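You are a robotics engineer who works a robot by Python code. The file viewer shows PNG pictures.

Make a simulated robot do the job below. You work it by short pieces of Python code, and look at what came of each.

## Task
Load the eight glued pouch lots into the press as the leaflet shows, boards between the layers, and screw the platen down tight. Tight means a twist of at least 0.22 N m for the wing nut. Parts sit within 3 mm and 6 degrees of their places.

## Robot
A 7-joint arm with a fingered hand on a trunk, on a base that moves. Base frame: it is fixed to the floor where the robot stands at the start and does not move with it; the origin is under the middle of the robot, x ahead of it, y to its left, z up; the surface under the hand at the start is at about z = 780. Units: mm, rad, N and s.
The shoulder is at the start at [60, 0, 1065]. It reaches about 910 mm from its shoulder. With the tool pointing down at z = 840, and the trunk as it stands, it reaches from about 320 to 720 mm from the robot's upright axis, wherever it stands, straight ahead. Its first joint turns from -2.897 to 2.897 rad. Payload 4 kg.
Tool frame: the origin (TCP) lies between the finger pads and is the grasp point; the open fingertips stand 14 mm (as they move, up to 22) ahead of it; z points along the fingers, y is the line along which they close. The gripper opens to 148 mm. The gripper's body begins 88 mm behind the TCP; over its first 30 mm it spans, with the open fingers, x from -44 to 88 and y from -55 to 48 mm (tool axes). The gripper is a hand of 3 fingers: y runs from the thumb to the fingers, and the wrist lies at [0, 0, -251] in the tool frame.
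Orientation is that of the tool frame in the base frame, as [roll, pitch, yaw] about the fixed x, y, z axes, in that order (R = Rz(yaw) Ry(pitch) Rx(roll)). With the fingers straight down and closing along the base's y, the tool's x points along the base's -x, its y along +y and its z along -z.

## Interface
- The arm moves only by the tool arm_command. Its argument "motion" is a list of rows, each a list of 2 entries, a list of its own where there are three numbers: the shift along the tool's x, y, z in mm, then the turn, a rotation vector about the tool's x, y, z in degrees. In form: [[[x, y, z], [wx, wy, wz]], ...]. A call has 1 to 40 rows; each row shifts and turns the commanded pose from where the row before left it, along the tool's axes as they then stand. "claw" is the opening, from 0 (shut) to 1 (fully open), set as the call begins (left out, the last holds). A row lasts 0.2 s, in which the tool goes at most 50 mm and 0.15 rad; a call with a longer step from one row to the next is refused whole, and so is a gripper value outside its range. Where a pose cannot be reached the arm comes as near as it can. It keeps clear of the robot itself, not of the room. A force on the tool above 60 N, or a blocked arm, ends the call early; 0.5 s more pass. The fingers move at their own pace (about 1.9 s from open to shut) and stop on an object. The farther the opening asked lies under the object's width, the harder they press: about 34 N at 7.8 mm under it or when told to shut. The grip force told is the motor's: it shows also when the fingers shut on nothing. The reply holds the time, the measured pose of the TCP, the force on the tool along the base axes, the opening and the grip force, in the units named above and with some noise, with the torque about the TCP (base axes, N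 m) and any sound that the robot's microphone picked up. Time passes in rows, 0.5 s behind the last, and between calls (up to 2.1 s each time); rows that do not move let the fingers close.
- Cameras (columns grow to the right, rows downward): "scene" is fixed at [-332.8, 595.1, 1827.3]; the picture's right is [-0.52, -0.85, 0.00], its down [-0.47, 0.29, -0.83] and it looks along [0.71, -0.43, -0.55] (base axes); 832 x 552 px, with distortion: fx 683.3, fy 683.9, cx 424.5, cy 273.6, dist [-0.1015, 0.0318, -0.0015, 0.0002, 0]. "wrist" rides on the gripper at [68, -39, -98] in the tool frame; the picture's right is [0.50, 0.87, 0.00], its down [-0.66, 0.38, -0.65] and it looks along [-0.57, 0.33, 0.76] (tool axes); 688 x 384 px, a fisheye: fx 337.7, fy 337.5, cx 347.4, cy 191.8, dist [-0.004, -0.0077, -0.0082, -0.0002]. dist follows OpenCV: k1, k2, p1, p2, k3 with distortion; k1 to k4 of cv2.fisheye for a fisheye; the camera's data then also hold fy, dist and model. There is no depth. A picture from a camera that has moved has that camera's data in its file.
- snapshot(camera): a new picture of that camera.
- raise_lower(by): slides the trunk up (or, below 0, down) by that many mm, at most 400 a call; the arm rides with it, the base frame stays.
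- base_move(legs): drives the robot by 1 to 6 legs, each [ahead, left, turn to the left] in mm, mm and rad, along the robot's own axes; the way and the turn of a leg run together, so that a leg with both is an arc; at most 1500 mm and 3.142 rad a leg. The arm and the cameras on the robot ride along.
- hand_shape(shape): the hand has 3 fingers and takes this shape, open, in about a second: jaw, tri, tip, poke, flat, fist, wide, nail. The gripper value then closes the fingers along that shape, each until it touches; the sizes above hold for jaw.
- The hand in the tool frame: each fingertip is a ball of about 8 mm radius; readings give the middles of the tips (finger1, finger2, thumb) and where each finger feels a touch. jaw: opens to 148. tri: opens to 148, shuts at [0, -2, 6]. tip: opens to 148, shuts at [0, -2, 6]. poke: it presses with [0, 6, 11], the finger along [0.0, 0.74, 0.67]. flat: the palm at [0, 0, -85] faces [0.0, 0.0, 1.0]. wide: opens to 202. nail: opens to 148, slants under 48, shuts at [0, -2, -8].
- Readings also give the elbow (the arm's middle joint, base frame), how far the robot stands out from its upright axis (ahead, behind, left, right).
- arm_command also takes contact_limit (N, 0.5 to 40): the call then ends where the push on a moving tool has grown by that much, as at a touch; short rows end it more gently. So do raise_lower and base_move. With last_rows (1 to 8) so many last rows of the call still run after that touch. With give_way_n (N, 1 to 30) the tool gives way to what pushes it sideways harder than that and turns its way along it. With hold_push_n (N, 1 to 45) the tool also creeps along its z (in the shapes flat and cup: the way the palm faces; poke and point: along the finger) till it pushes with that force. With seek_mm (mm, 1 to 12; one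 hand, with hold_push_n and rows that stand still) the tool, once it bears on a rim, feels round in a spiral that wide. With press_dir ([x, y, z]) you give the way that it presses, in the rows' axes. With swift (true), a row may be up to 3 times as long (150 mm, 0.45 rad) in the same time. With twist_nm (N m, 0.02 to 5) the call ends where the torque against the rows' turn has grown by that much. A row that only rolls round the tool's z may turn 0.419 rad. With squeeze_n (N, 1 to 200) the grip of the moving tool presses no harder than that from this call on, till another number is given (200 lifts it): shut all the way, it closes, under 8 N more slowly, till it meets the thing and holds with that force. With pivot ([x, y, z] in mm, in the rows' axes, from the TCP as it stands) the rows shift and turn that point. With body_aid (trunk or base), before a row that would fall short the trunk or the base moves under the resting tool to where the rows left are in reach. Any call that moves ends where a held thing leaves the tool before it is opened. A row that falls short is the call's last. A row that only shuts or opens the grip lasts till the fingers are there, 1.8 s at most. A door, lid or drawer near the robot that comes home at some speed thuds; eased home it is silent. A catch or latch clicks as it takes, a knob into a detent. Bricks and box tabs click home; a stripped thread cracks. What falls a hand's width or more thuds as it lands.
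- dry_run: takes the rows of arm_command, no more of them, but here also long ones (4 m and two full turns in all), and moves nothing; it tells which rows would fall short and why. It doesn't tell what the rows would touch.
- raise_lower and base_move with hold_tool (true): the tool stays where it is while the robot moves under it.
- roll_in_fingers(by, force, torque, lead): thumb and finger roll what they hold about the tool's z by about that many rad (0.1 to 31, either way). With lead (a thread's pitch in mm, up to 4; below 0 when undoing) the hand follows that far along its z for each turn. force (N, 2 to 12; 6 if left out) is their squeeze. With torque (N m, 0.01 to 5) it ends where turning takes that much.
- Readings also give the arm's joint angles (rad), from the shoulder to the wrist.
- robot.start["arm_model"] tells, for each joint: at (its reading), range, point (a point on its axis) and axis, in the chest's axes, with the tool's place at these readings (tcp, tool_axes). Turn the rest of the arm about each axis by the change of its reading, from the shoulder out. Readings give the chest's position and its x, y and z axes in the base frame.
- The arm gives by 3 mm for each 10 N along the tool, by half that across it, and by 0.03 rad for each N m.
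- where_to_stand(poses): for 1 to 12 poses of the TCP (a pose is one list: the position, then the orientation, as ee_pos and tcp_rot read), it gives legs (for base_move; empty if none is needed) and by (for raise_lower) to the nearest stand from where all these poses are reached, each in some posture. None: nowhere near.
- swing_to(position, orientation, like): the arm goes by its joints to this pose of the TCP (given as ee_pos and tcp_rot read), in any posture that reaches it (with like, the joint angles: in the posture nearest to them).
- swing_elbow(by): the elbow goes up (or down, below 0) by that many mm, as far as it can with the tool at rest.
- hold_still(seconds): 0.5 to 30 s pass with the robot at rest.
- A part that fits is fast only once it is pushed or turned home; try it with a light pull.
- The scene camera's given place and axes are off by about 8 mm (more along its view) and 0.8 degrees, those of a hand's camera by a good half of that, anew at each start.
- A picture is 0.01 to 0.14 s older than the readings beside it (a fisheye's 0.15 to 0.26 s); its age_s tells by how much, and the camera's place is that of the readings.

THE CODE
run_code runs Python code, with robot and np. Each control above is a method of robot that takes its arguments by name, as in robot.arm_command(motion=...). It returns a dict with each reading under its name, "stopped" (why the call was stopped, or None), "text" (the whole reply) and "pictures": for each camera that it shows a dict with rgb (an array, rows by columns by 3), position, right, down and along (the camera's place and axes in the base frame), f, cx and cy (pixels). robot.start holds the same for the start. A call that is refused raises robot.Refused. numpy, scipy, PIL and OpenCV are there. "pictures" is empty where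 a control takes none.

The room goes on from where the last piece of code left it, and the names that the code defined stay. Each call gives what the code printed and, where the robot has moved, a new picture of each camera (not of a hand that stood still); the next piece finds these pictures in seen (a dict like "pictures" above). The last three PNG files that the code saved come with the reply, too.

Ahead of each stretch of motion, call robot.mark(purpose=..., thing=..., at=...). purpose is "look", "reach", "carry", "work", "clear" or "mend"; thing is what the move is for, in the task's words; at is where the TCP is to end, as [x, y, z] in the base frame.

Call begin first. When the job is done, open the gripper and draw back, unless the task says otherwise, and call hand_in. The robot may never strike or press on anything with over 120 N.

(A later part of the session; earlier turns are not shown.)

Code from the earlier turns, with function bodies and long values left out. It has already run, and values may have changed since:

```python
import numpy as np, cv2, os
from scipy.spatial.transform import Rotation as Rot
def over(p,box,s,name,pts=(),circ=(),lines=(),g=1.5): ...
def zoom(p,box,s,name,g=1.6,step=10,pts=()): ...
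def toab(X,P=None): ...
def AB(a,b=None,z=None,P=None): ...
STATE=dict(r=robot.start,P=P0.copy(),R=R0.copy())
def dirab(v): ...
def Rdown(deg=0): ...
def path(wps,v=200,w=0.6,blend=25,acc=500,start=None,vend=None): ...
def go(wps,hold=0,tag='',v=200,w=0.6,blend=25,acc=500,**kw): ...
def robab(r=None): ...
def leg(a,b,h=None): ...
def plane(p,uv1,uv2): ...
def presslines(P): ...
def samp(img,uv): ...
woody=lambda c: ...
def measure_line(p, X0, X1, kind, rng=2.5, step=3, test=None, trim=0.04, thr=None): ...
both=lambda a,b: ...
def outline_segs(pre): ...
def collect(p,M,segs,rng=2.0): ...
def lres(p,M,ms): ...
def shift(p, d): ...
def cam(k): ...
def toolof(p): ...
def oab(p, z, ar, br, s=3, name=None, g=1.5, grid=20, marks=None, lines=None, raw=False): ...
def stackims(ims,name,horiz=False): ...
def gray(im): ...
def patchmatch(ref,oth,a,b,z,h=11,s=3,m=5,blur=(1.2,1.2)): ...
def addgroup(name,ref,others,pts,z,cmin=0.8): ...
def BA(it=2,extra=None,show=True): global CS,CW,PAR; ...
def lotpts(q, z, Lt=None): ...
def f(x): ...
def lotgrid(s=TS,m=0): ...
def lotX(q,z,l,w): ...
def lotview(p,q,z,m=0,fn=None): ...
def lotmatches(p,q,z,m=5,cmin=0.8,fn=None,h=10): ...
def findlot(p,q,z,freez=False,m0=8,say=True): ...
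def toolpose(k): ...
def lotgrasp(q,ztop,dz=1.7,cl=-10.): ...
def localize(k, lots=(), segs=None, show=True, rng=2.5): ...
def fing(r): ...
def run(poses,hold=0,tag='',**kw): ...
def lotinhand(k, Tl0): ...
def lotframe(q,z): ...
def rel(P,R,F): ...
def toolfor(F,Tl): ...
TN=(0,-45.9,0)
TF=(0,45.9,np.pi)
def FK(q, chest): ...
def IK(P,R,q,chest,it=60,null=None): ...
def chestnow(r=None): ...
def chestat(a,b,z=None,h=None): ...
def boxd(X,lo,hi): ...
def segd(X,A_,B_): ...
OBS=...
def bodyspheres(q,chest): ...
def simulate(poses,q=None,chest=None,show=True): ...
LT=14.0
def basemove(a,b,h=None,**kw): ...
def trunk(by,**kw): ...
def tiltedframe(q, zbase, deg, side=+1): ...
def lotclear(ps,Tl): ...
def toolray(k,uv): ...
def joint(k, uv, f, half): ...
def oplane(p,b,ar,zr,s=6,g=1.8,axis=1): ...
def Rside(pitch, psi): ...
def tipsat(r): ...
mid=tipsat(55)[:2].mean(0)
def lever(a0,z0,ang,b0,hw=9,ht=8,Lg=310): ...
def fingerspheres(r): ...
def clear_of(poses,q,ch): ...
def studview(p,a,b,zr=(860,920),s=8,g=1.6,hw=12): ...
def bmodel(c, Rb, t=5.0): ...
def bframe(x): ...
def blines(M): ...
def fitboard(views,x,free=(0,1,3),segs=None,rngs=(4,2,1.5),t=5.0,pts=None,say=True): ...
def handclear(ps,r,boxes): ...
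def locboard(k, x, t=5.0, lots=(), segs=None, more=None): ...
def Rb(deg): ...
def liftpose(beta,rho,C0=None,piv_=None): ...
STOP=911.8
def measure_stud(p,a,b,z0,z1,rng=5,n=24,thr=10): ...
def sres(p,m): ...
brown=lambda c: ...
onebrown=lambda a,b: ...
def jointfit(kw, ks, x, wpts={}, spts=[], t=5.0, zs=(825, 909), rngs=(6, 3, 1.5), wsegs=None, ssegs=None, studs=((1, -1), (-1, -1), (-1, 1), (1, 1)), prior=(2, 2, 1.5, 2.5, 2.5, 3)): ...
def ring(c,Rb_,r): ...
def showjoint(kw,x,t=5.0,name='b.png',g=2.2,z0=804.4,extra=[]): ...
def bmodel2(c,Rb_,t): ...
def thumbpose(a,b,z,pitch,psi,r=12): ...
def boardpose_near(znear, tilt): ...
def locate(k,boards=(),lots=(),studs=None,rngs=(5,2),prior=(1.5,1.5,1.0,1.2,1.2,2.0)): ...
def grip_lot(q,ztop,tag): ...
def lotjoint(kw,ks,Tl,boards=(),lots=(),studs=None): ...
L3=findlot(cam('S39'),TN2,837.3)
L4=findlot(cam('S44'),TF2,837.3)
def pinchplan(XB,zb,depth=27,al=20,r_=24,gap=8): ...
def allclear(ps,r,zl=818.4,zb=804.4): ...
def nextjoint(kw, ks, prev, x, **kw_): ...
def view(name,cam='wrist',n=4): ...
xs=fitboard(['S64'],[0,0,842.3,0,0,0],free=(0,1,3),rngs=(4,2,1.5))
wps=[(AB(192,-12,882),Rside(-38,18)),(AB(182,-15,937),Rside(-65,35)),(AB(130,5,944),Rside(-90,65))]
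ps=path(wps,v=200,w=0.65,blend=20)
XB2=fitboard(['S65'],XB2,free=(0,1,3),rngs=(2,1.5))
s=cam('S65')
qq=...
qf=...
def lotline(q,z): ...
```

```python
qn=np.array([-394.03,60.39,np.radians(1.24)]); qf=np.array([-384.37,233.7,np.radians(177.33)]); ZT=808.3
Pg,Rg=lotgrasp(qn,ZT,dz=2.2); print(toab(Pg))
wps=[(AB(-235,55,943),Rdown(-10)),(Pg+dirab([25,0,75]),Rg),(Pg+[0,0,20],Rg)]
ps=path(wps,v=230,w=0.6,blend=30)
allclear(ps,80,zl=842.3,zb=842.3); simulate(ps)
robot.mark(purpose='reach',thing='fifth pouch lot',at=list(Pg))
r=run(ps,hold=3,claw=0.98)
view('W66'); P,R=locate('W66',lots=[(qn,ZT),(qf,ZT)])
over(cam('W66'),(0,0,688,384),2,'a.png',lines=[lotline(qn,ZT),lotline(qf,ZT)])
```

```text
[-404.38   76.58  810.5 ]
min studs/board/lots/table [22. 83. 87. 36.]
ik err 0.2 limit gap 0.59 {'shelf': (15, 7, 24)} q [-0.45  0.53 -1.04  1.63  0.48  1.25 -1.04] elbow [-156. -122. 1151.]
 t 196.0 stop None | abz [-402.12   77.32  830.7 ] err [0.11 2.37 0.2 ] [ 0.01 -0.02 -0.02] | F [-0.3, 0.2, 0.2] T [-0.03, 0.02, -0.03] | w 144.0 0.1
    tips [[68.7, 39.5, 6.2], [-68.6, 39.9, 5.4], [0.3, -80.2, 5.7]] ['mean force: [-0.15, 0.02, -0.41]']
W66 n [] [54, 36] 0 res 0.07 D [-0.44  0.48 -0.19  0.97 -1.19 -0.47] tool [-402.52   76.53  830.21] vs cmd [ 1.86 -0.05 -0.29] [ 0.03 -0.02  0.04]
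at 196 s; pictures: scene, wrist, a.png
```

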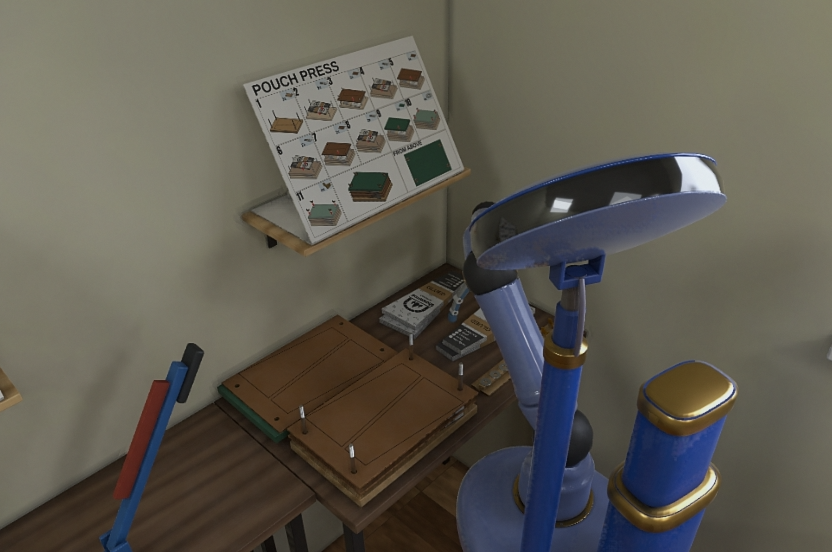

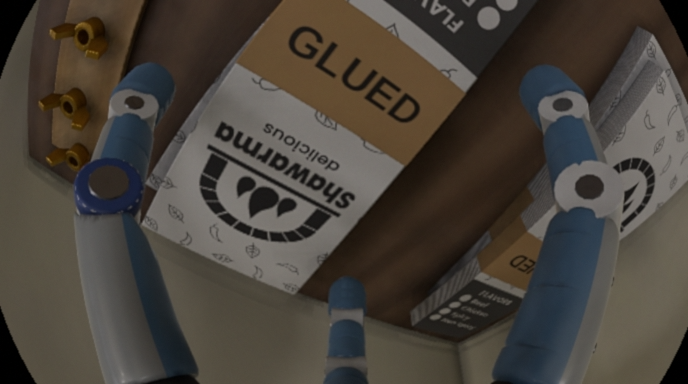

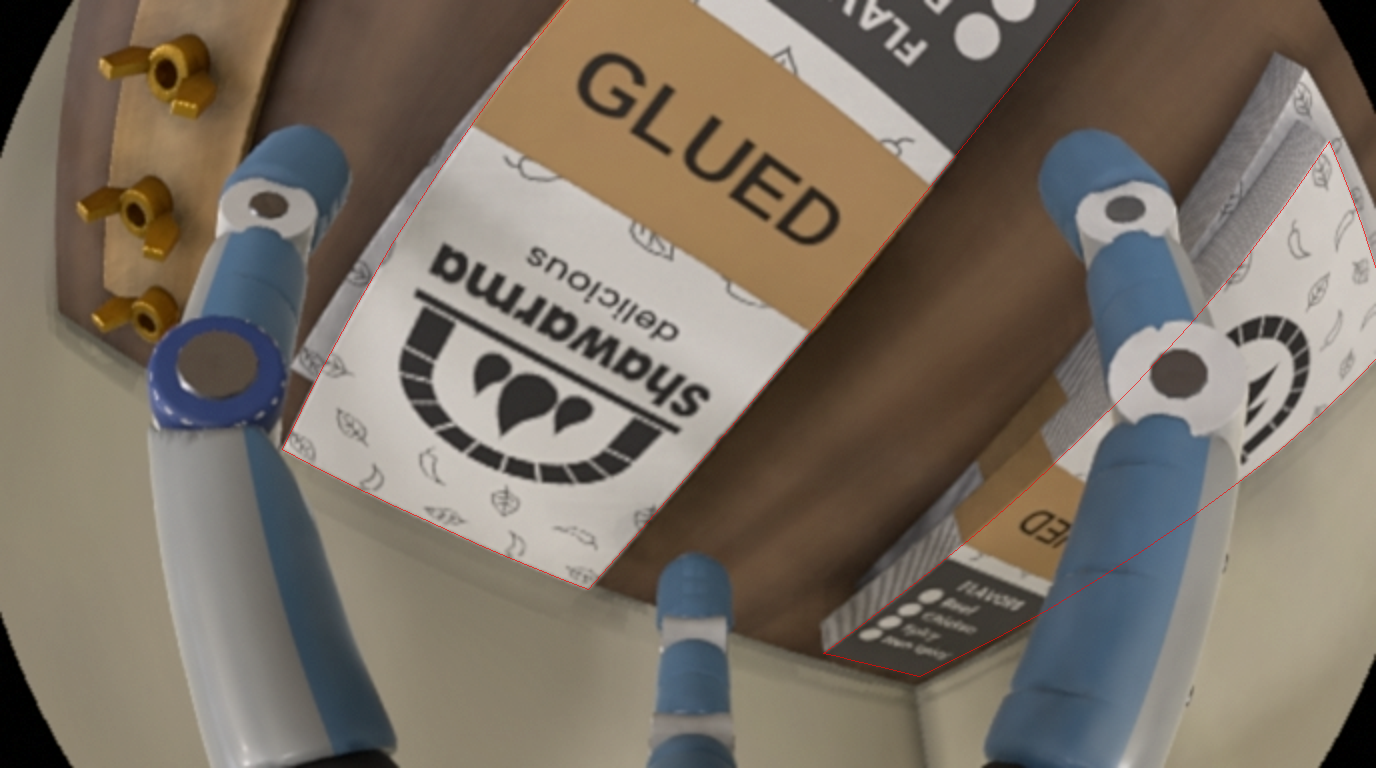

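```python
Tl=grip_lot(qn,ZT,'W67')
print(STATE['r']['text'])
```

```text
t 197.4 stop None | abz [-402.39   80.15  811.4 ] err [1.5  2.35 0.9 ] [ 0.12  0.02 -0.02] | F [-1.1, -0.7, 0.9] T [0.03, -0.02, -0.02] | w 144.0 0.1
    tips [[68.7, 39.5, 6.2], [-68.6, 39.9, 5.4], [0.3, -80.2, 5.7]] []
 t 200.3 stop None | abz [-402.44   80.34  811.6 ] err [1.7  2.35 1.1 ] [ 0.01 -0.02 -0.02] | F [0.3, 0.3, 0.1] T [0.02, 0.01, 0.0] | w 105.7 6.1
    tips [[53.8, 30.6, 6.0], [-45.0, 27.5, 6.2], [-0.1, -73.4, 6.4]] ['mean force: [0.25, -0.19, 0.07]', 'touch: [-, [-44.7, 21.2, 5.6], [-0.8, -66.1, 3.0]]']
 t 201.6 stop None | abz [-402.41   80.25  811.4 ] err [1.6  2.35 0.9 ] [ 0.03 -0.09 -0.02] | F [-0.3, -0.3, -0.2] T [0.01, -0.08, 0.03] | w 87.3 17.9
    tips [[37.3, 26.1, 6.0], [-33.2, 28.8, 5.2], [0.6, -69.8, 4.5]] ['mean force: [0.22, -0.1, 0.13]', 'touch: [[37.8, 21.1, 5.6], [-33.3, 23.3, 5.0], [-0.5, -65.3, 4.4]]']
lot a,b [-391.67   57.63] deg -0.32 z 807.59 n 54 res 0.06
in hand [ 12.39 -19.02   1.81] l [0.9967, 0.0809, 0.0019] w [-0.0809, 0.9967, 0.0021] n 54 res 0.05
clock: 201.6
ee_pos: [733.2, -204.8, 811.4]
tcp_rot: [3.14, 0.0, 1.926]
wrist_force: [-0.3, -0.3, -0.2]
mean force: [0.22, -0.1, 0.13]
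wrist_torque: [0.01, -0.08, 0.03]
width: 87.3
gripper_force: 17.9
shape: jaw
fingertips: [[37.3, 26.1, 6.0], [-33.2, 28.8, 5.2], [0.6, -69.8, 4.5]]
touch: [[37.8, 21.1, 5.6], [-33.3, 23.3, 5.0], [-0.5, -65.3, 4.4]]
joint angles: [-0.422, 0.55, -1.002, 1.658, 0.492, 1.208, -1.042]
elbow: [477.7, -19.8, 1146.6]
joints allow a turn about the tool's z of: [4.538, -2.269]
trunk travel left (down, up): [-305.0, 285.0]
robot x, y, heading: [230.9, -71.7, 0.001]
stands out: [568.0, 343.0, 320.0, 309.0]
chest position: [231.3, -73.8, 869.1]
chest axes: [[1.0, 0.0056, -0.0001], [-0.0056, 1.0, -0.0001], [0.0001, 0.0001, 1.0]]
at 202 s; pictures: scene, wrist
```

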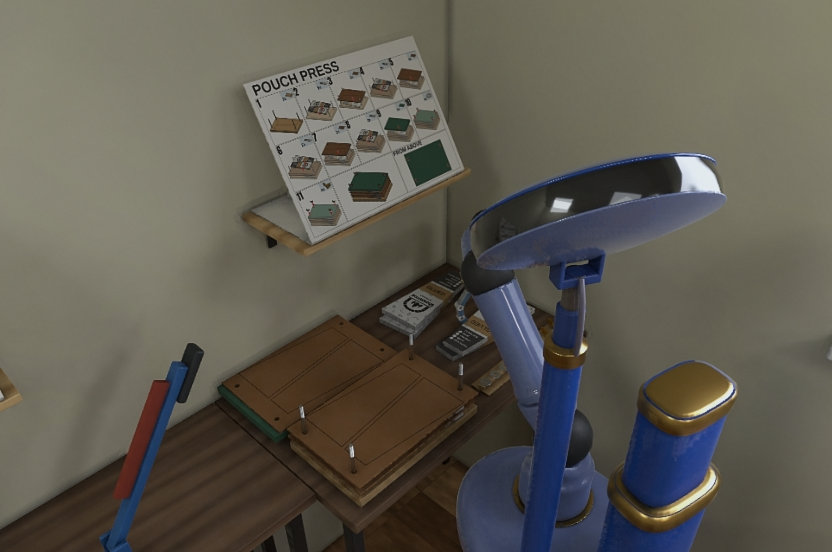

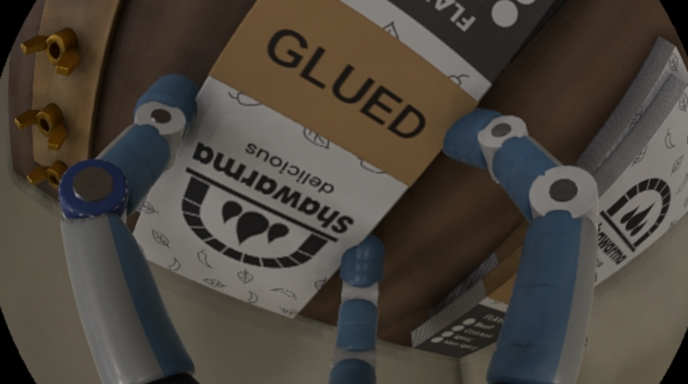

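```python
ZB=842.3
Pt,Rt=toolfor(lotframe(TN,ZB+LT),Tl); print(toab(Pt))
P0=STATE['P'].copy(); t=toab(Pt)
wps=[(P0+[0,0,40],STATE['R']),(AB(-345,50,948),Rt),(AB(t[0],t[1],948),Rt),(Pt+[0,0,20],Rt)]
ps=path(wps,v=200,w=0.6,blend=22)
print(lotclear(ps,Tl)); allclear(ps,60,zl=842.3,zb=842.3); simulate(ps)
```

```text
[-10.82 -25.94 858.13]
[121. 118. 102.  82.  64.  40.  31.  34.  34.  25.  19.  19.  25.  31.  21.  21.  21.]
min studs/board/lots/table [24. 21. 21. 27.]
ik err 0.2 limit gap 0.54 {'shelf': (23, 3, 24)} q [-1.39 -0.12 -0.6   2.02 -0.07  1.21  0.47] elbow [-176. -296. 1207.]
at 202 s; pictures: none, as the robot has not moved
```

```python
robot.mark(purpose='carry',thing='fifth pouch lot',at=list(Pt))
r=run(ps,hold=3)
view('W68'); view('S68','scene')
P,R=locate('W68',boards=[XB2],studs=(848,905))
Tl=lotinhand('W68',Tl)
P,R,c=lotjoint('W68','S68',Tl,boards=[XB2],studs=(848,905))
over(cam('W68'),(0,0,688,384),2,'a.png',lines=blines(bmodel(*bframe(XB2))))
```

```text
t 206.0 stop None | abz [ -9.31 -25.7  877.6 ] err [-0.17  1.52 -0.53] [-0.13  0.06  0.27] | F [0.4, -0.3, -2.9] T [0.04, -0.03, -0.01] | w 86.9 17.5
    tips [[37.5, 23.1, 5.8], [-33.6, 25.7, 4.6], [0.3, -70.8, 5.1]] ['mean force: [0.21, 0.14, -1.54]', 'touch: [[38.4, 17.2, 6.3], [-34.4, 21.4, 4.7], [-0.8, -66.8, 3.1]]']
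W68 n [109] [] 8 res 0.02 D [ 0.53  0.09 -0.71 -1.47 -0.97  0.15] tool [ -9.31 -26.3  877.79] vs cmd [ 1.51 -0.36 -0.35] [-0.19  0.04  0.29]
in hand [ 12.52 -21.27   1.64] l [0.9973, 0.0738, 0.0042] w [-0.0739, 0.9972, 0.0124] n 54 res 0.05
W68 scene n 53 studs 8 D [ 0.62 -0.26 -0.55 -0.32 -0.15  0.87] tool [ -9.5  -26.3  877.84] lot [  1.12 -48.58 876.21] deg -0.74 tilts [-0.23 -0.71]
at 206 s; pictures: scene, wrist, a.png
```

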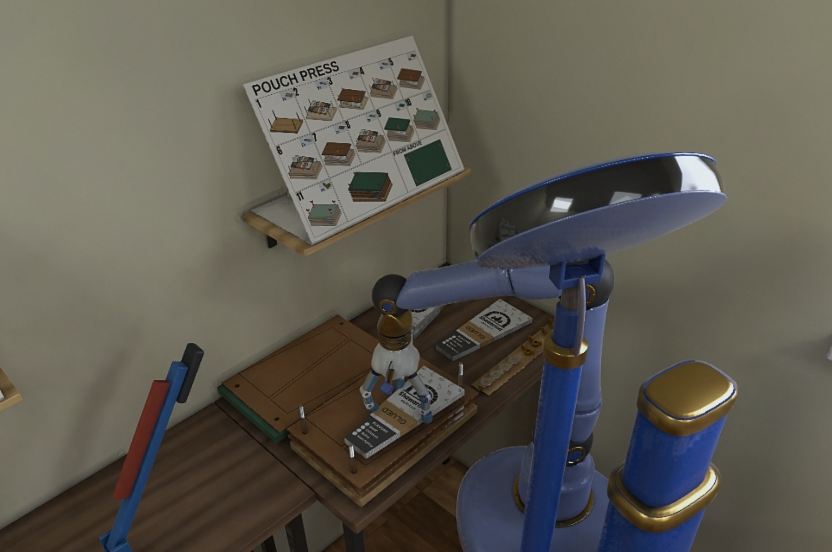

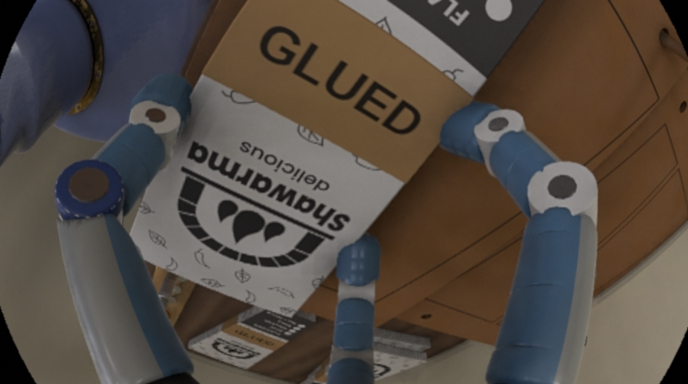

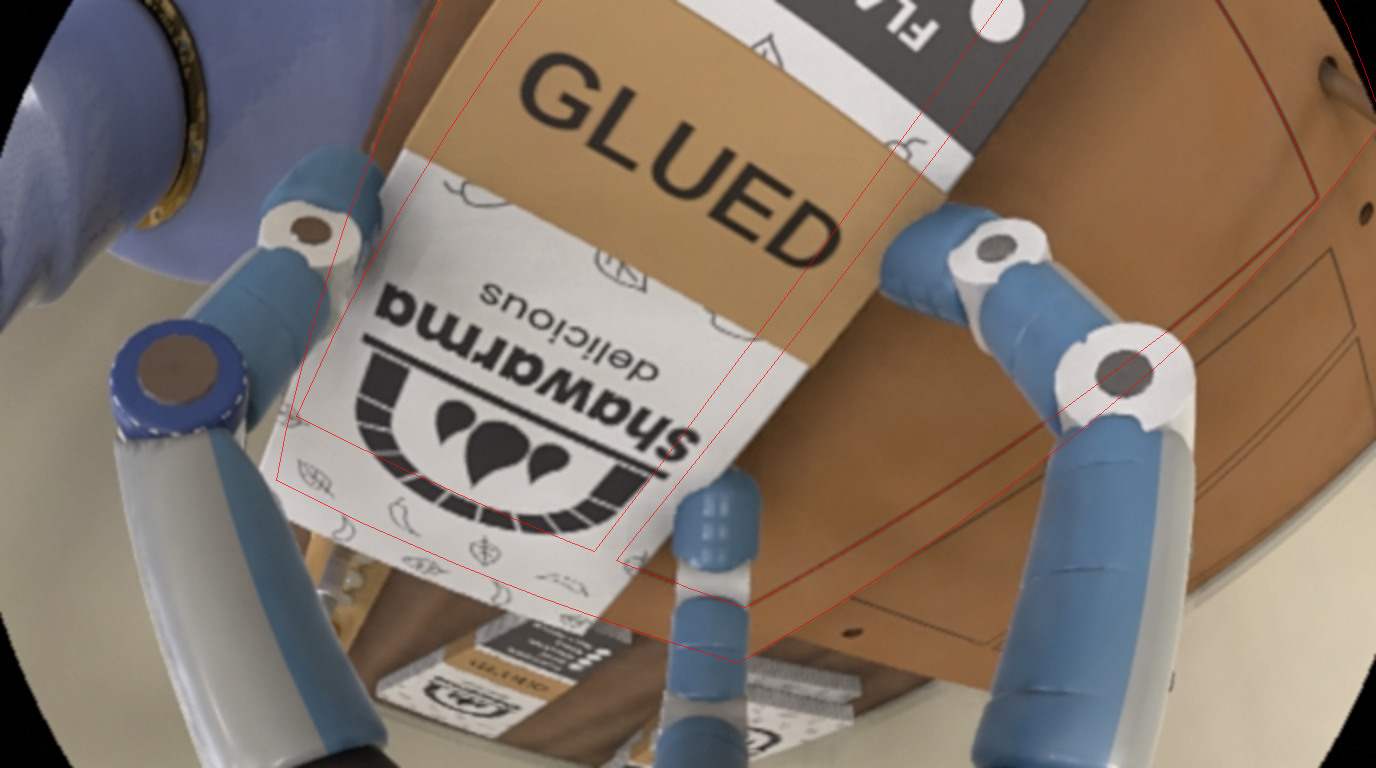

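```python
def corrected(F,Tl,P,R):
    Pd,Rd=toolfor(F,Tl); return STATE['P']+(Pd-P), Rd@R.T@STATE['R']
Pt,Rt=corrected(lotframe((0.3,-46.3,np.radians(-0.1)),ZB+LT),Tl,P,R); print(toab(Pt))
r=go([(Pt+[0,0,8],Rt),(Pt+[0,0,2],Rt)],v=25,acc=150,blend=3,contact_limit=2)
if not r['stopped']: r=run([(Pt+[0,0,z],Rt) for z in(1,0.2,-0.5,-1.0)],hold=3,contact_limit=2)
view('W69'); view('S69','scene')
Tl2=lotinhand('W69',Tl); P,R,c=lotjoint('W69','S69',Tl2,boards=[XB2],studs=(848,905))
```

```text
[-11.89 -23.8  858.45]
 t 207.3 stop None | abz [-10.61 -22.84 860.  ] err [ 0.58  1.49 -0.45] [-0.06 -0.   -0.01] | F [-0.7, -0.8, -0.8] T [0.02, -0.02, 0.01] | w 87.0 18.0
    tips [[37.5, 23.1, 5.8], [-33.6, 25.7, 4.6], [0.3, -70.8, 5.1]] ['touch: [[38.1, 18.6, 6.1], [-33.4, 21.4, 4.5], [-0.4, -67.0, 2.9]]']
 t 208.8 stop stopped in row 5: the force on the tool changed by as much as was asked; the commanded pose now lies on the row's line, as far along as the tool got | abz [ -8.9  -21.54 857.7 ] err [1.38 3.49 0.25] [-0.06 -0.   -0.01] | F [0.5, 0.1, -0.5] T [-0.02, 0.02, -0.01] | w 87.0 17.8
    tips [[37.5, 23.1, 5.8], [-33.6, 25.7, 4.6], [0.3, -70.8, 5.1]] ['touch: [[37.7, 18.1, 5.9], [-33.5, 20.3, 5.0], [-0.5, -67.0, 3.7]]', "stopped in row 5: the force on the tool changed by as much as was asked; the commanded pose now lies on the row's line, as far along as the tool got"]
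in hand [ 12.57 -21.26   1.54] l [0.9973, 0.0734, 0.0053] w [-0.0735, 0.9972, 0.0113] n 52 res 0.05
W69 scene n 52 studs 4 D [-0.06  0.1   0.41 -1.33 -0.93  1.09] tool [ -9.6  -23.25 858.11] lot [  1.41 -45.34 856.29] deg 0.07 tilts [-0.08  0.19]
at 209 s; pictures: scene, wrist
```

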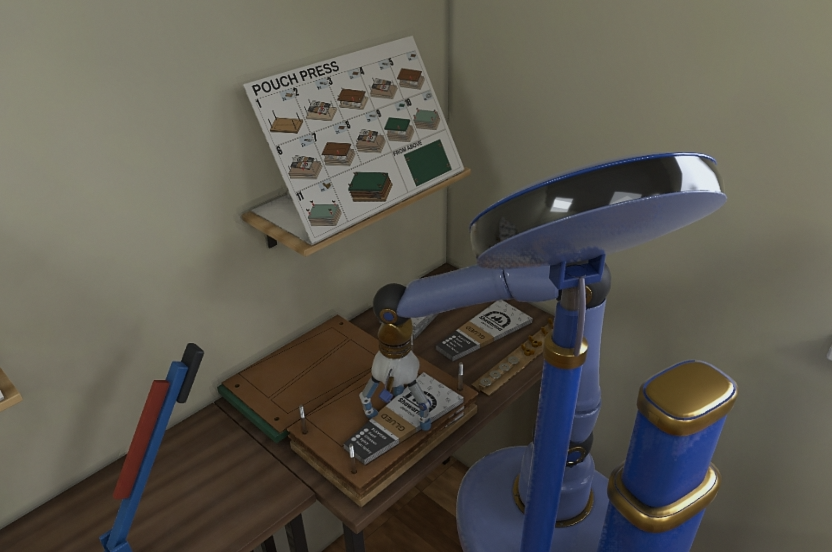

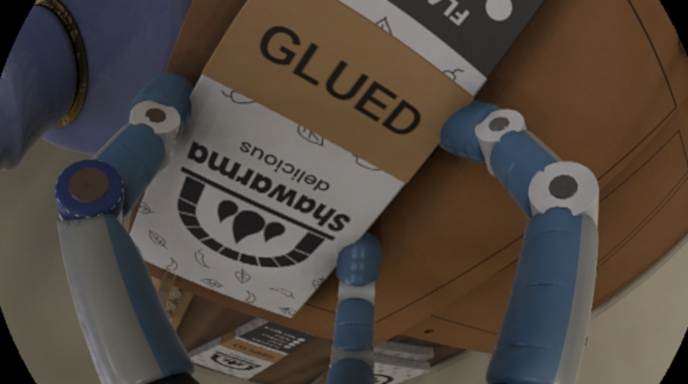

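```python
Pg,Rg=lotgrasp(qf,ZT,dz=2.2); print(toab(Pg),np.degrees(Rot.from_matrix(Rg@Rdown(0).T).as_rotvec()))
P0,R0=STATE['P'].copy(),STATE['R'].copy(); t=toab(P0); g=toab(Pg)
wps=[(P0+[0,0,30],R0),(AB(t[0]-15,t[1]+10,945),R0),(AB(-245,45,945),R0),(AB(-335,75,855),Rg),(AB(g[0]+8,g[1]-30,848),Rg),(Pg+[0,0,20],Rg)]
ps=path(wps,v=230,w=0.6,blend=25)
allclear(ps[2:],80,zl=856.3,zb=842.3); simulate(ps)
print(handclear(ps,80,{'stackN':((-505,5,780),(-255,120,795)),'stackF':((-510,170,780),(-245,290,808.3)),'platen':((-156,121,780),(184,328,823.4))}))
```

```text
[-373.62  249.63  810.5 ] [ 0.   0.  -3.5]
min studs/board/lots/table [21. 70. 66. 36.]
ik err 0.2 limit gap 0.41 {'shelf': (29, 9, 24), 'wall': (31, 15, 28), 'studs': (46, 15, 7)} q [-0.19  0.96 -0.83  0.78  0.65  1.59 -0.56] elbow [-204.  -26. 1045.]
{'stackN': (np.float64(38.8), 13, 12), 'stackF': (np.float64(7.7), 15, 6), 'platen': (np.float64(90.9), 9, 0)}
at 209 s; pictures: none, as the robot has not moved
```

```python
robot.mark(purpose='clear',thing='fifth pouch lot',at=list(P0+[0,0,30]))
r=run([],hold=3,claw=0.98)
robot.mark(purpose='reach',thing='sixth pouch lot',at=list(Pg))
r=run(ps,hold=3)
view('W70'); view('S70','scene')
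L5=findlot(cam('S70'),(1.4,-45.3,0),856.3,m0=4)
P,R=locate('W70',lots=[(qf,ZT)])
over(cam('W70'),(0,0,688,384),2,'a.png',lines=[lotline(qf,ZT)])
```

```text
t 210.7 stop None | abz [ -8.8  -21.51 857.5 ] err [ 0.   0.1 -0.2] [0. 0. 0.] | F [-0.4, 0.2, -0.3] T [-0.01, -0.03, -0.01] | w 146.1 0.1
    tips [[69.6, 39.9, 5.7], [-70.1, 41.4, 5.9], [0.8, -81.0, 6.5]] ['mean force: [0.27, 0.08, -0.04]']
 t 214.6 stop None | abz [-373.18  248.19  830.1 ] err [-1.5   0.04 -0.4 ] [-0.01  0.03  0.04] | F [-0.4, 0.5, 0.6] T [-0.01, -0.01, -0.01] | w 145.5 0.2
    tips [[69.6, 39.9, 5.7], [-70.1, 41.4, 5.9], [0.8, -81.0, 6.5]] ['mean force: [0.15, -0.06, -0.11]']
lot a,b [  1.61 -45.74] deg -0.12 z 856.3 n 67 res 0.05
W70 n [] [46] 0 res 0.07 D [-1.5  -0.45 -0.65 -3.34 -0.45  3.93] tool [-372.96  247.7   831.07] vs cmd [ 0.66 -1.93  0.57] [-0.19  0.07  0.22]
at 215 s; pictures: scene, wrist, a.png
```

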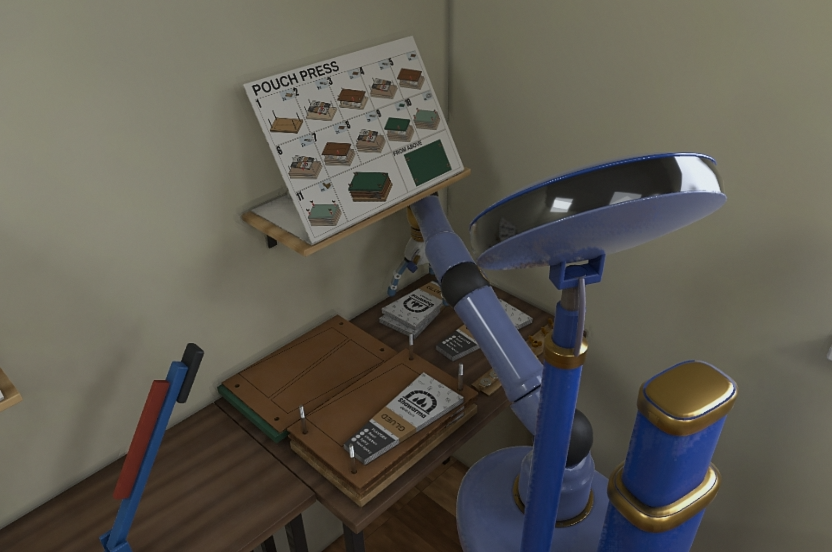

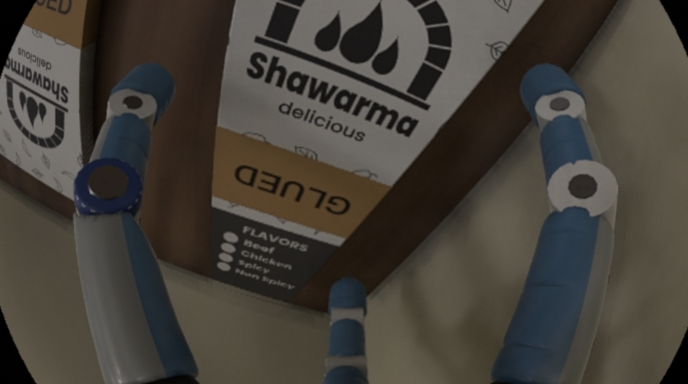

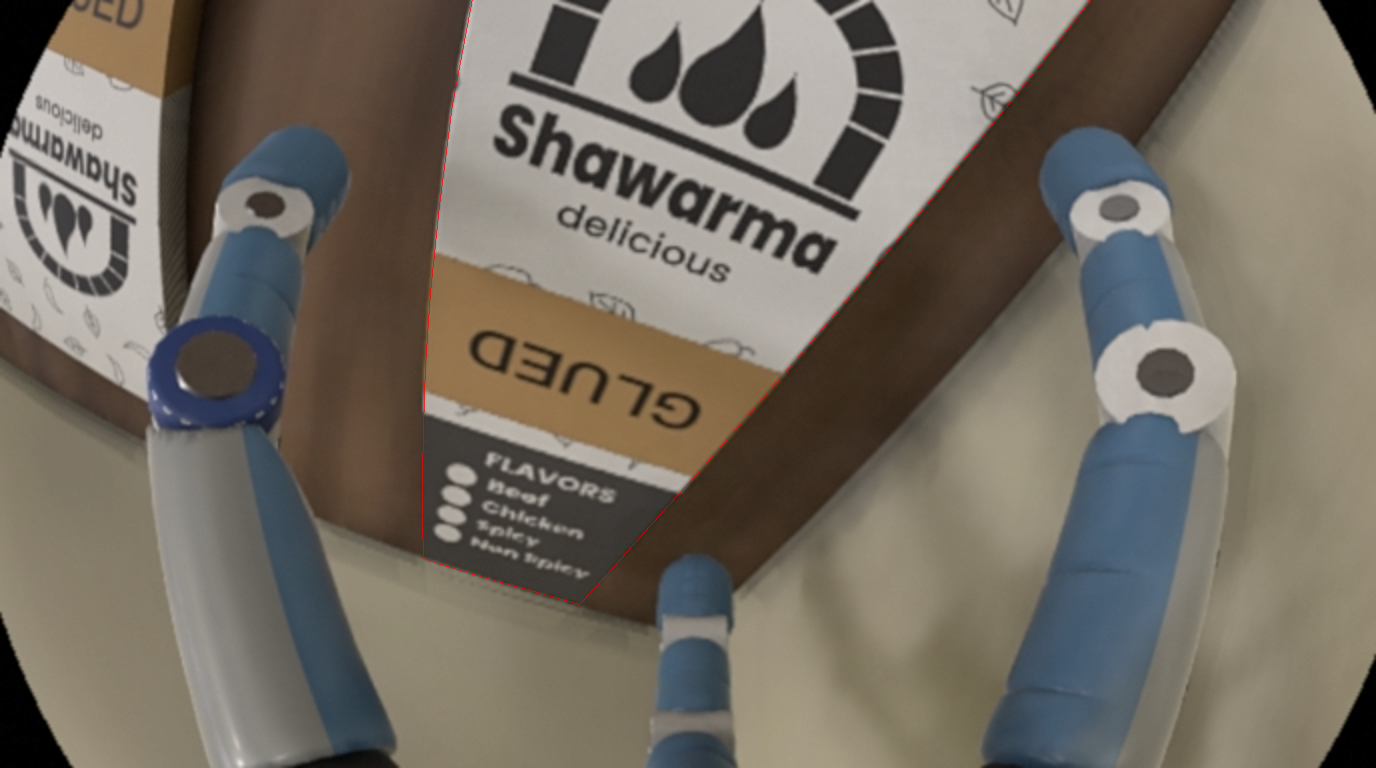

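```python
Tl=grip_lot(qf,ZT,'W71')
F=tiltedframe(TF,ZB,9.0); Pt,Rt=toolfor(F,Tl); t=toab(Pt); print(t)
P0=STATE['P'].copy(); g=toab(P0)
wps=[(P0+[0,0,32],STATE['R']),(AB(g[0]+10,95,850),STATE['R']),(AB(-335,50,948),STATE['R']),(AB(t[0]-20,t[1]-10,948),Rt),(AB(t[0],t[1],930),Rt),(Pt+[0,0,20],Rt)]
ps=path(wps,v=200,w=0.6,blend=22)
print(lotclear(ps,Tl)); allclear(ps,60,zl=842.3,zb=842.3); simulate(ps)
```

```text
t 216.1 stop None | abz [-374.27  248.    811.4 ] err [-2.87 -1.37  0.9 ] [ 0.02 -0.09  0.04] | F [-0.4, -0.1, 0.3] T [-0.03, 0.01, 0.02] | w 145.5 0.0
    tips [[69.6, 39.9, 5.7], [-70.1, 41.4, 5.9], [0.8, -81.0, 6.5]] []
 t 219.2 stop None | abz [-374.29  248.09  810.9 ] err [-2.77 -1.37  0.4 ] [-0.01  0.03  0.04] | F [-0.2, -0.8, 0.2] T [0.03, -0.03, -0.02] | w 92.6 17.9
    tips [[40.9, 28.1, 5.3], [-40.4, 27.5, 5.7], [-0.2, -67.2, 4.4]] ['mean force: [0.23, -0.11, 0.07]', 'touch: [[41.6, 22.3, 5.9], [-40.4, 23.1, 6.3], [1.1, -64.0, 3.8]]']
lot a,b [-383.82  231.8 ] deg 178.15 z 808.25 n 45 res 0.1
in hand [-10.6  -17.04   2.57] l [-0.9957, 0.093, 0.0018] w [-0.093, -0.9957, -0.0009] n 45 res 0.06
[  8.66  66.72 862.5 ]
[152. 144. 123. 108. 106.  98.  90.  80.  62.  31.  21.  19.  17.  16.  15.  14.  12.  18.  21.  21.]
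min studs/board/lots/table [18. 21. 21. 27.]
ik err 0.2 limit gap 0.38 {'shelf': (-22, 17, 24), 'wall': (30, 0, 28), 'studs': (46, 0, 7)} q [-1.26  0.36 -0.82  1.58  0.31  1.47  0.23] elbow [ -51. -212. 1176.]
at 219 s; pictures: scene, wrist
```

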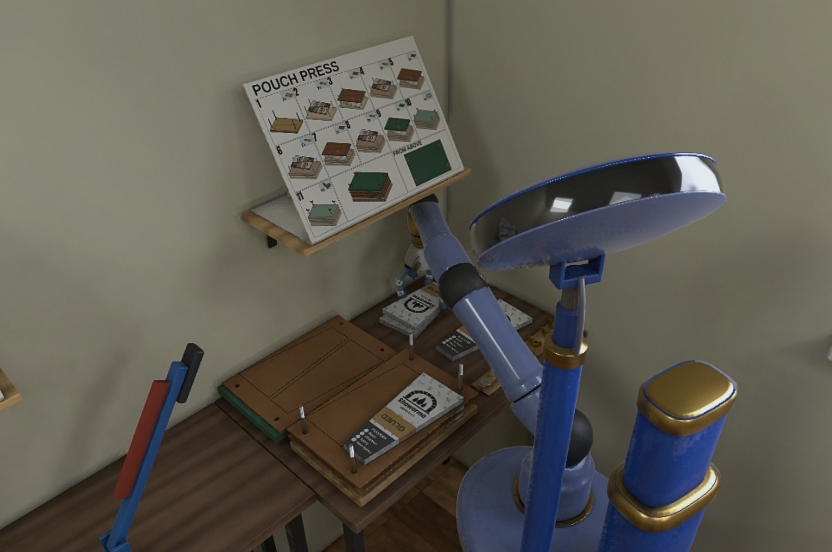

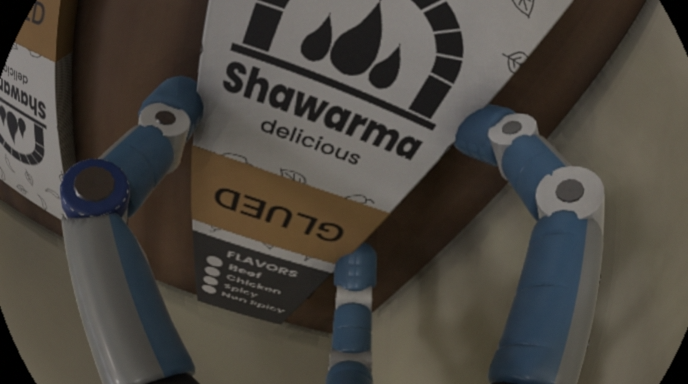

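```python
def shelfprof(ps,key='shelf'):
    q=np.array(STATE['r']['joint angles']); ch=chestnow(); out=[]
    for P,R in ps:
        q,e=IK(P,R,q,ch); X,rad=bodyspheres(q,ch); out.append((OBS[key](X)-rad).min())
    return np.round(out)
print(shelfprof(ps)); print(shelfprof([(Pt+[0,0,z],Rt) for z in(0,5,10,15,19,20,25,30)]))
```

```text
[ 61.  42.  38.  34.  35.  30.  15.  21.  29.  25.  20.  14.   9.   3.  -2.  -8. -14. -22.  -4.   6.]
[25. 20. 16. 11.  7.  6.  1. -3.]
at 219 s; pictures: none, as the robot has not moved
```

```python
Pf,Rf=toolfor(lotframe(TF,ZB+LT),Tl); tf=toab(Pf); print(tf)
wps=[(P0+[0,0,32],STATE['R']),(AB(g[0]+10,85,850),STATE['R']),(AB(-335,42,948),STATE['R']),(AB(tf[0],42,948),Rf),(AB(tf[0],48,897),Rf),(Pt+[0,0,12],Rt)]
ps=path(wps,v=200,w=0.6,blend=20)
print(lotclear(ps,Tl)); allclear(ps,60,zl=856.3,zb=842.3); print(shelfprof(ps))
print(handclear(ps,59,{'near':((-122,-101,842),(124,-4,856.3))}))
print([round(toab(P+R@(Tl[0]+Tl[1]@[0,0,0]))[2]-14) for P,R in ps])
```

```text
[  8.97  63.84 858.87]
[152. 144. 121. 108. 107.  99.  92.  79.  62.  29.  19.  18.  18.  18.  19.  21.  24.  23.  22.  20.  21.]
min studs/board/lots/table [20. 13. -1. 28.]
[61. 41. 38. 34. 35. 35. 24. 29. 39. 40. 40. 40. 40. 40. 40. 40. 40. 38. 28. 13. 14.]
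{'near': (np.float64(16.0), 20, 12)}
[806, 825, 828, 830, 832, 839, 870, 905, 930, 931, 931, 931, 931, 931, 931, 931, 931, 910, 878, 865, 861]
at 219 s; pictures: none, as the robot has not moved
```

```python
robot.mark(purpose='carry',thing='sixth pouch lot',at=list(Pt))
r=run(ps,hold=3)
view('W72'); view('S72','scene')
P,R=locate('W72',boards=[XB2],lots=[(L5[:3],856.3)],studs=(860,905))
Tl=lotinhand('W72',Tl)
P,R,c=lotjoint('W72','S72',Tl,boards=[XB2],lots=[(L5[:3],856.3)],studs=(860,905))
print('want',toab(F[0]))
zoom(cam('S72'),(280,180,500,420),5,'a.png')
```

```text
t 224.2 stop None | abz [  7.2   63.62 874.5 ] err [-2.6  -2.23  0.  ] [ 0.23 -0.21 -0.19] | F [-0.3, 0.0, -1.8] T [0.0, -0.01, 0.01] | w 92.1 17.5
    tips [[40.8, 26.6, 6.6], [-41.7, 26.4, 6.3], [-0.3, -69.0, 5.0]] ['mean force: [-0.04, 0.34, -1.42]', 'touch: [[41.2, 22.0, 6.1], [-41.9, 20.2, 6.5], [1.1, -64.8, 3.4]]']
W72 n [6] [20] 20 res 0.11 D [ 0.48  0.98  0.1  -0.22  0.07  0.77] tool [  7.47  64.64 873.99] vs cmd [-1.19 -2.08 -0.51] [ 0.26 -0.16 -0.07]
in hand [-10.4  -19.03   2.01] l [-0.9965, 0.0839, 0.0001] w [-0.0839, -0.9965, -0.0019] n 44 res 0.06
W72 scene n 55 studs 22 D [ 0.01  1.13 -0.14 -1.78 -1.48  2.21] tool [  7.57  64.44 873.9 ] lot [ -1.02  44.44 874.76] deg -179.44 tilts [-0.89  8.69]
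want [ -0.29  48.58 862.6 ]
at 224 s; pictures: scene, wrist, a.png
```

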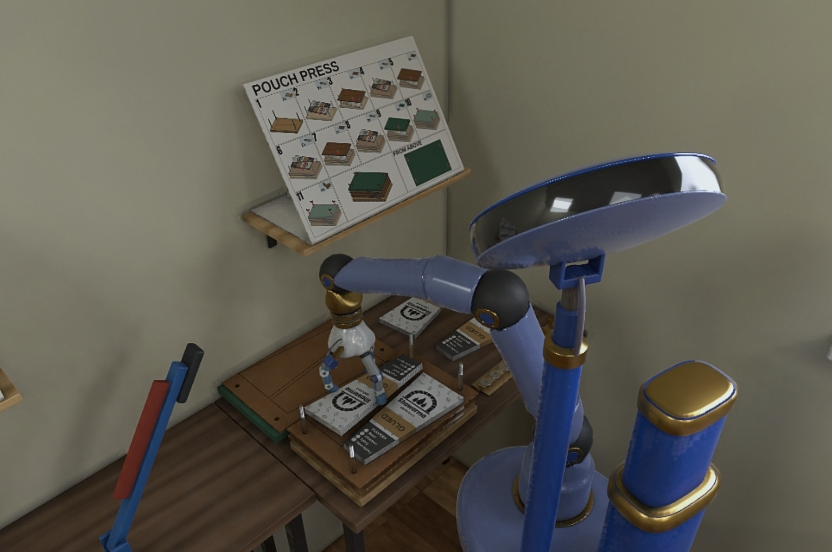

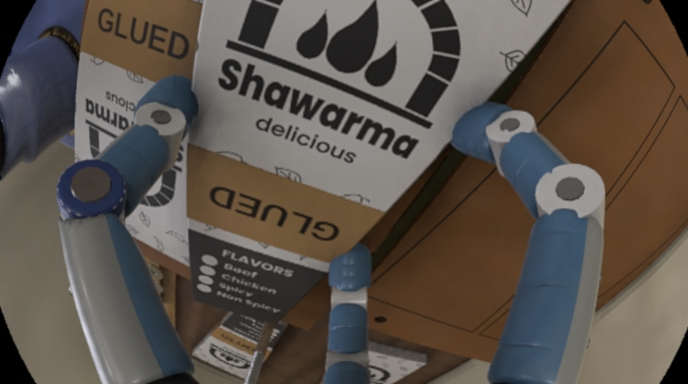

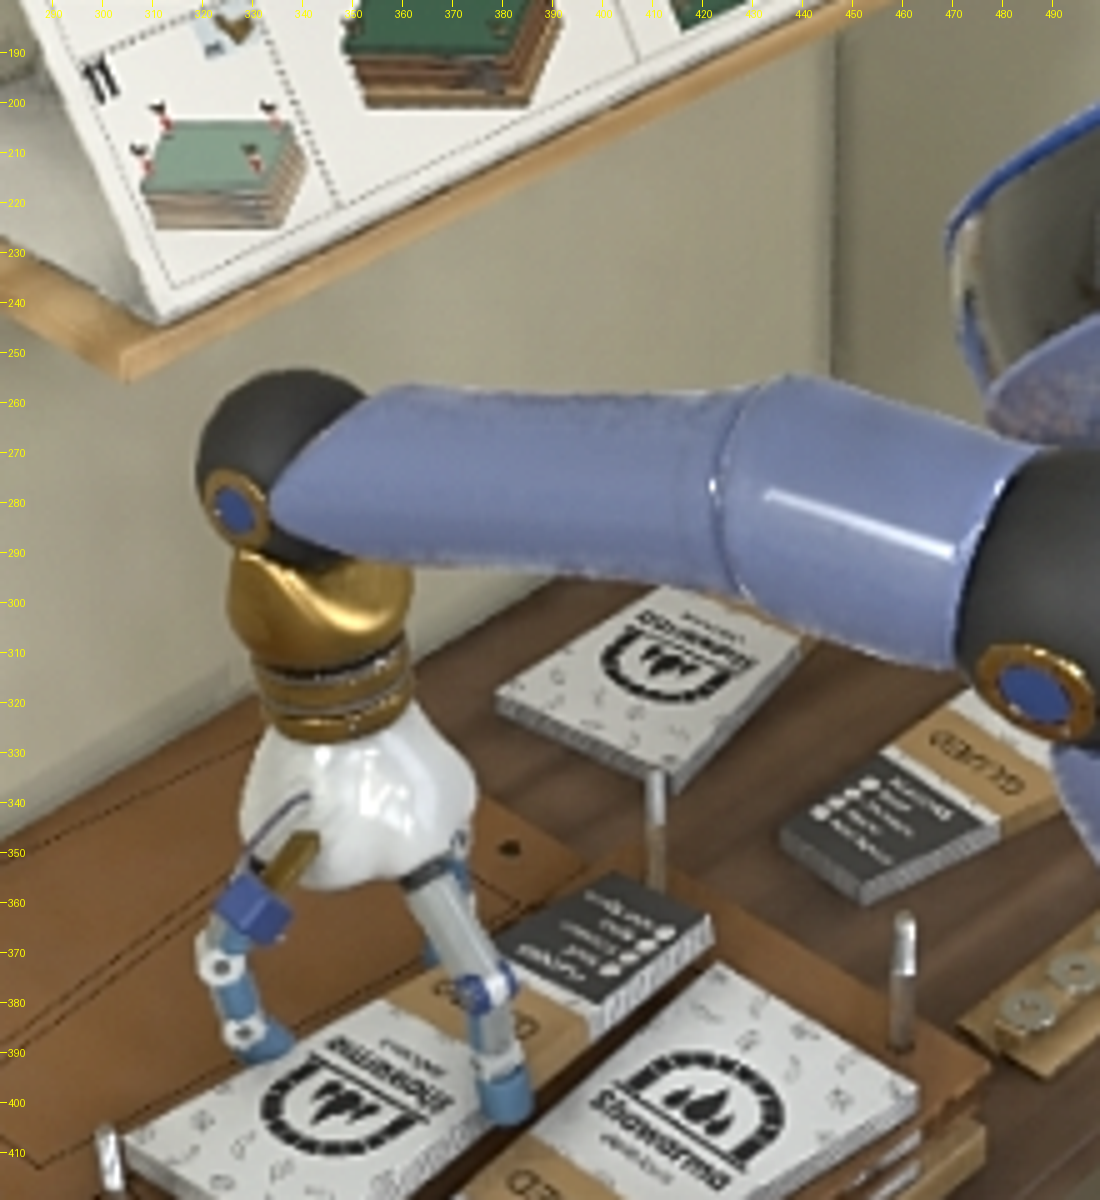

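```python
F=tiltedframe((0.3,45.9,np.pi),ZB,9.0)
Pt,Rt=corrected(F,Tl,P,R); print(toab(Pt))
r=go([(Pt+[0,0,7],Rt),(Pt+[0,0,2],Rt)],v=20,acc=150,blend=3,contact_limit=2)
if not r['stopped']: r=run([(Pt+[0,0,z],Rt) for z in(1,0.2,-0.5)],hold=3,contact_limit=2)
view('W73'); view('S73','scene')
Tl2=lotinhand('W73',Tl); P,R,c=lotjoint('W73','S73',Tl2,boards=[XB2],lots=[(L5[:3],856.3)],studs=(860,905))
print('want',toab(F[0]))
```

```text
[  9.86  70.79 862.28]
 t 225.5 stop None | abz [  8.47  68.43 864.4 ] err [-1.9  -1.97  0.12] [ 0.01  0.1  -0.1 ] | F [-0.1, 0.1, -0.6] T [0.0, -0.04, 0.0] | w 92.1 17.7
    tips [[40.8, 26.6, 6.6], [-41.7, 26.4, 6.3], [-0.3, -69.0, 5.0]] ['touch: [[41.1, 22.2, 6.2], [-42.1, 20.4, 6.2], [1.2, -65.0, 3.8]]']
 t 226.9 stop None | abz [  9.19  68.84 862.3 ] err [-1.7  -1.17  0.52] [ 0.01  0.1  -0.1 ] | F [0.5, 0.7, 0.9] T [-0.03, -0.05, -0.01] | w 92.1 17.8
    tips [[40.8, 26.6, 6.6], [-41.7, 26.4, 6.3], [-0.3, -69.0, 5.0]] ['mean force: [-0.24, -0.09, -0.39]', 'touch: [[40.7, 23.5, 6.0], [-42.6, 22.1, 6.6], [1.0, -64.3, 3.7]]']
in hand [-10.41 -19.09   2.  ] l [-0.9965, 0.0831, 0.0001] w [-0.0831, -0.9965, -0.0017] n 44 res 0.06
W73 scene n 55 studs 23 D [-0.3   0.72  0.17 -0.58 -1.54  2.15] tool [  9.69  68.29 861.98] lot [  0.89  48.33 863.04] deg -179.98 tilts [-0.86  9.19]
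want [  0.01  48.58 862.6 ]
at 227 s; pictures: scene, wrist
```

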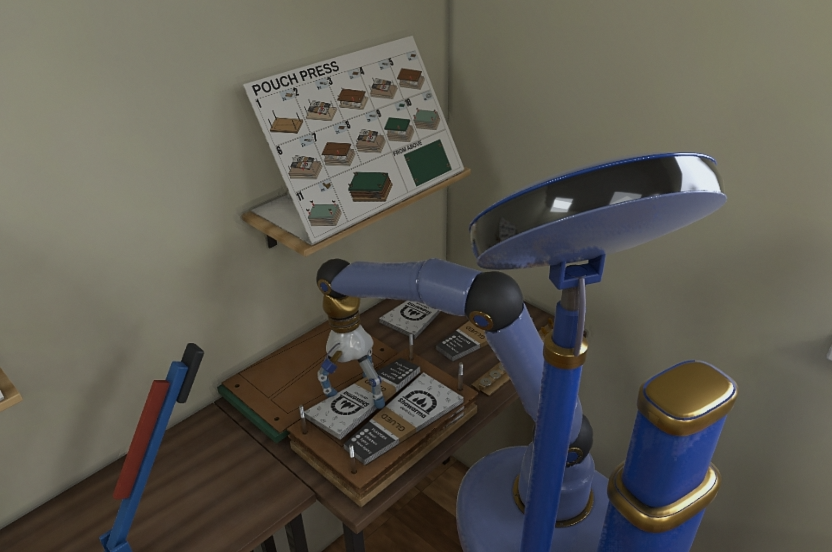

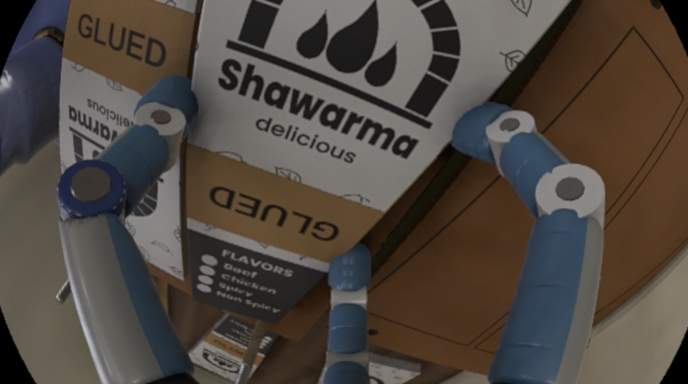

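```python
robot.mark(purpose='clear',thing='sixth pouch lot',at=list(STATE['P']+[0,0,8]))
r=run([],hold=4,claw=0.94)
view('S74','scene'); view('W74')
L6=findlot(cam('S74'),(0.5,45.5,np.pi),856.3,m0=4); L5b=findlot(cam('S74'),L5[:3],856.3,m0=4)
XB3=fitboard(['S65'],[8,224.4,823.4,0,0,0],free=(0,1,3),rngs=(4,2,1.5))
XB3=fitboard(['S70'],XB3,free=(0,1,3),rngs=(2,1.5))
```

```text
t 229.1 stop None | abz [  9.19  68.84 862.3 ] err [-1.7  -1.17  0.52] [0.01 0.1  0.01] | F [-0.3, 0.3, -0.2] T [0.04, 0.02, -0.03] | w 138.3 0.1
    tips [[66.4, 39.1, 5.9], [-66.9, 39.0, 6.0], [-0.4, -76.0, 6.6]] ['mean force: [-0.2, 0.0, 0.44]']
lot a,b [ 2.04 44.82] deg 180.38 z 856.3 n 57 res 0.06
lot a,b [  1.62 -45.79] deg -0.11 z 856.3 n 65 res 0.05
board [  7.67 224.52 823.4   -0.03   0.     0.  ] n [155] res 0.04
board [  7.75 224.53 823.4   -0.02   0.     0.  ] n [165] res 0.04
at 229 s; pictures: scene, wrist
```

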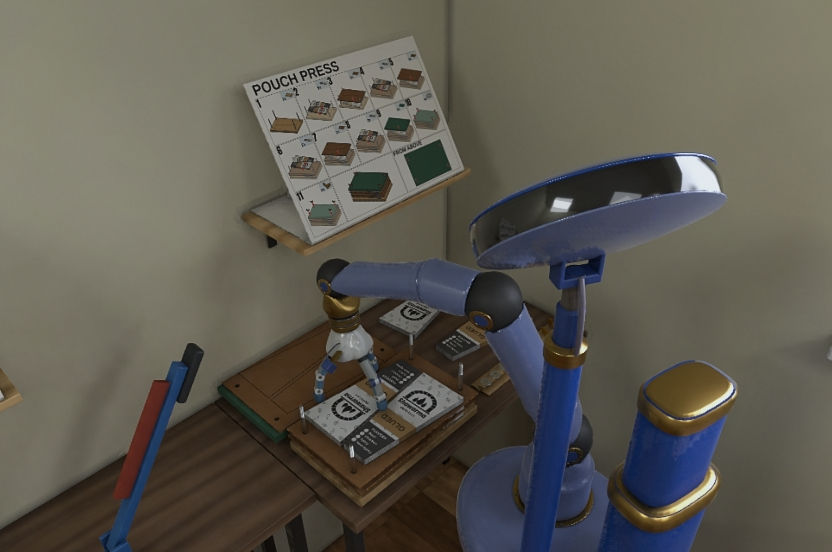

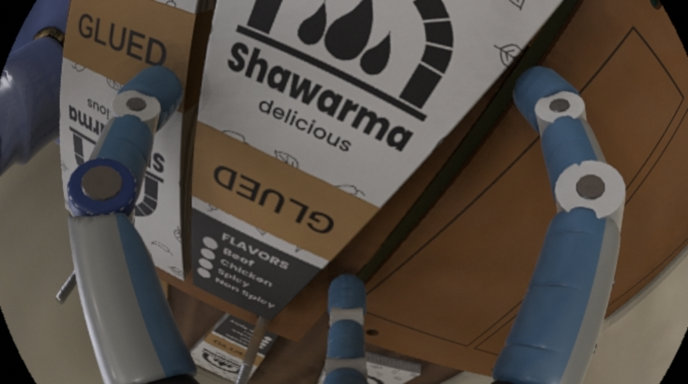

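```python
P,R=locate('W74',boards=[XB2,XB3],lots=[(L5b[:3],856.3)],studs=(860,905))
q_=findlot(cam('W74'),L6[:3],856.3,m0=4)
M2=bmodel(*bframe(XB2))
over(cam('W74'),(0,0,688,384),2.3,'a.png',lines=[lotline(L6,856.3),lotline(L5b,856.3)]+[[AB(i*146.8,j*70,842),AB(i*146.8,j*70,STOP)] for i in(-1,1) for j in(-1,1)]+blines(M2))
s=cam('S74'); over(s,(285,335,490,510),7,'b.png',lines=[lotline(TN,856.3),lotline(TF,856.3)]+[[AB(i*146.8,j*70,842),AB(i*146.8,j*70,STOP)] for i in(-1,1) for j in(-1,1)])
```

```text
W74 n [0, 246] [16] 24 res 0.04 D [ 0.41  0.82  0.12 -1.85 -0.98 -0.54] tool [  9.55  68.64 861.97] vs cmd [-0.31 -2.15  0.19] [-0.03  0.16 -0.03]
lot a,b [ 1.96 45.23] deg 180.53 z 856.3 n 45 res 0.08
at 229 s; pictures: a.png, b.png
```

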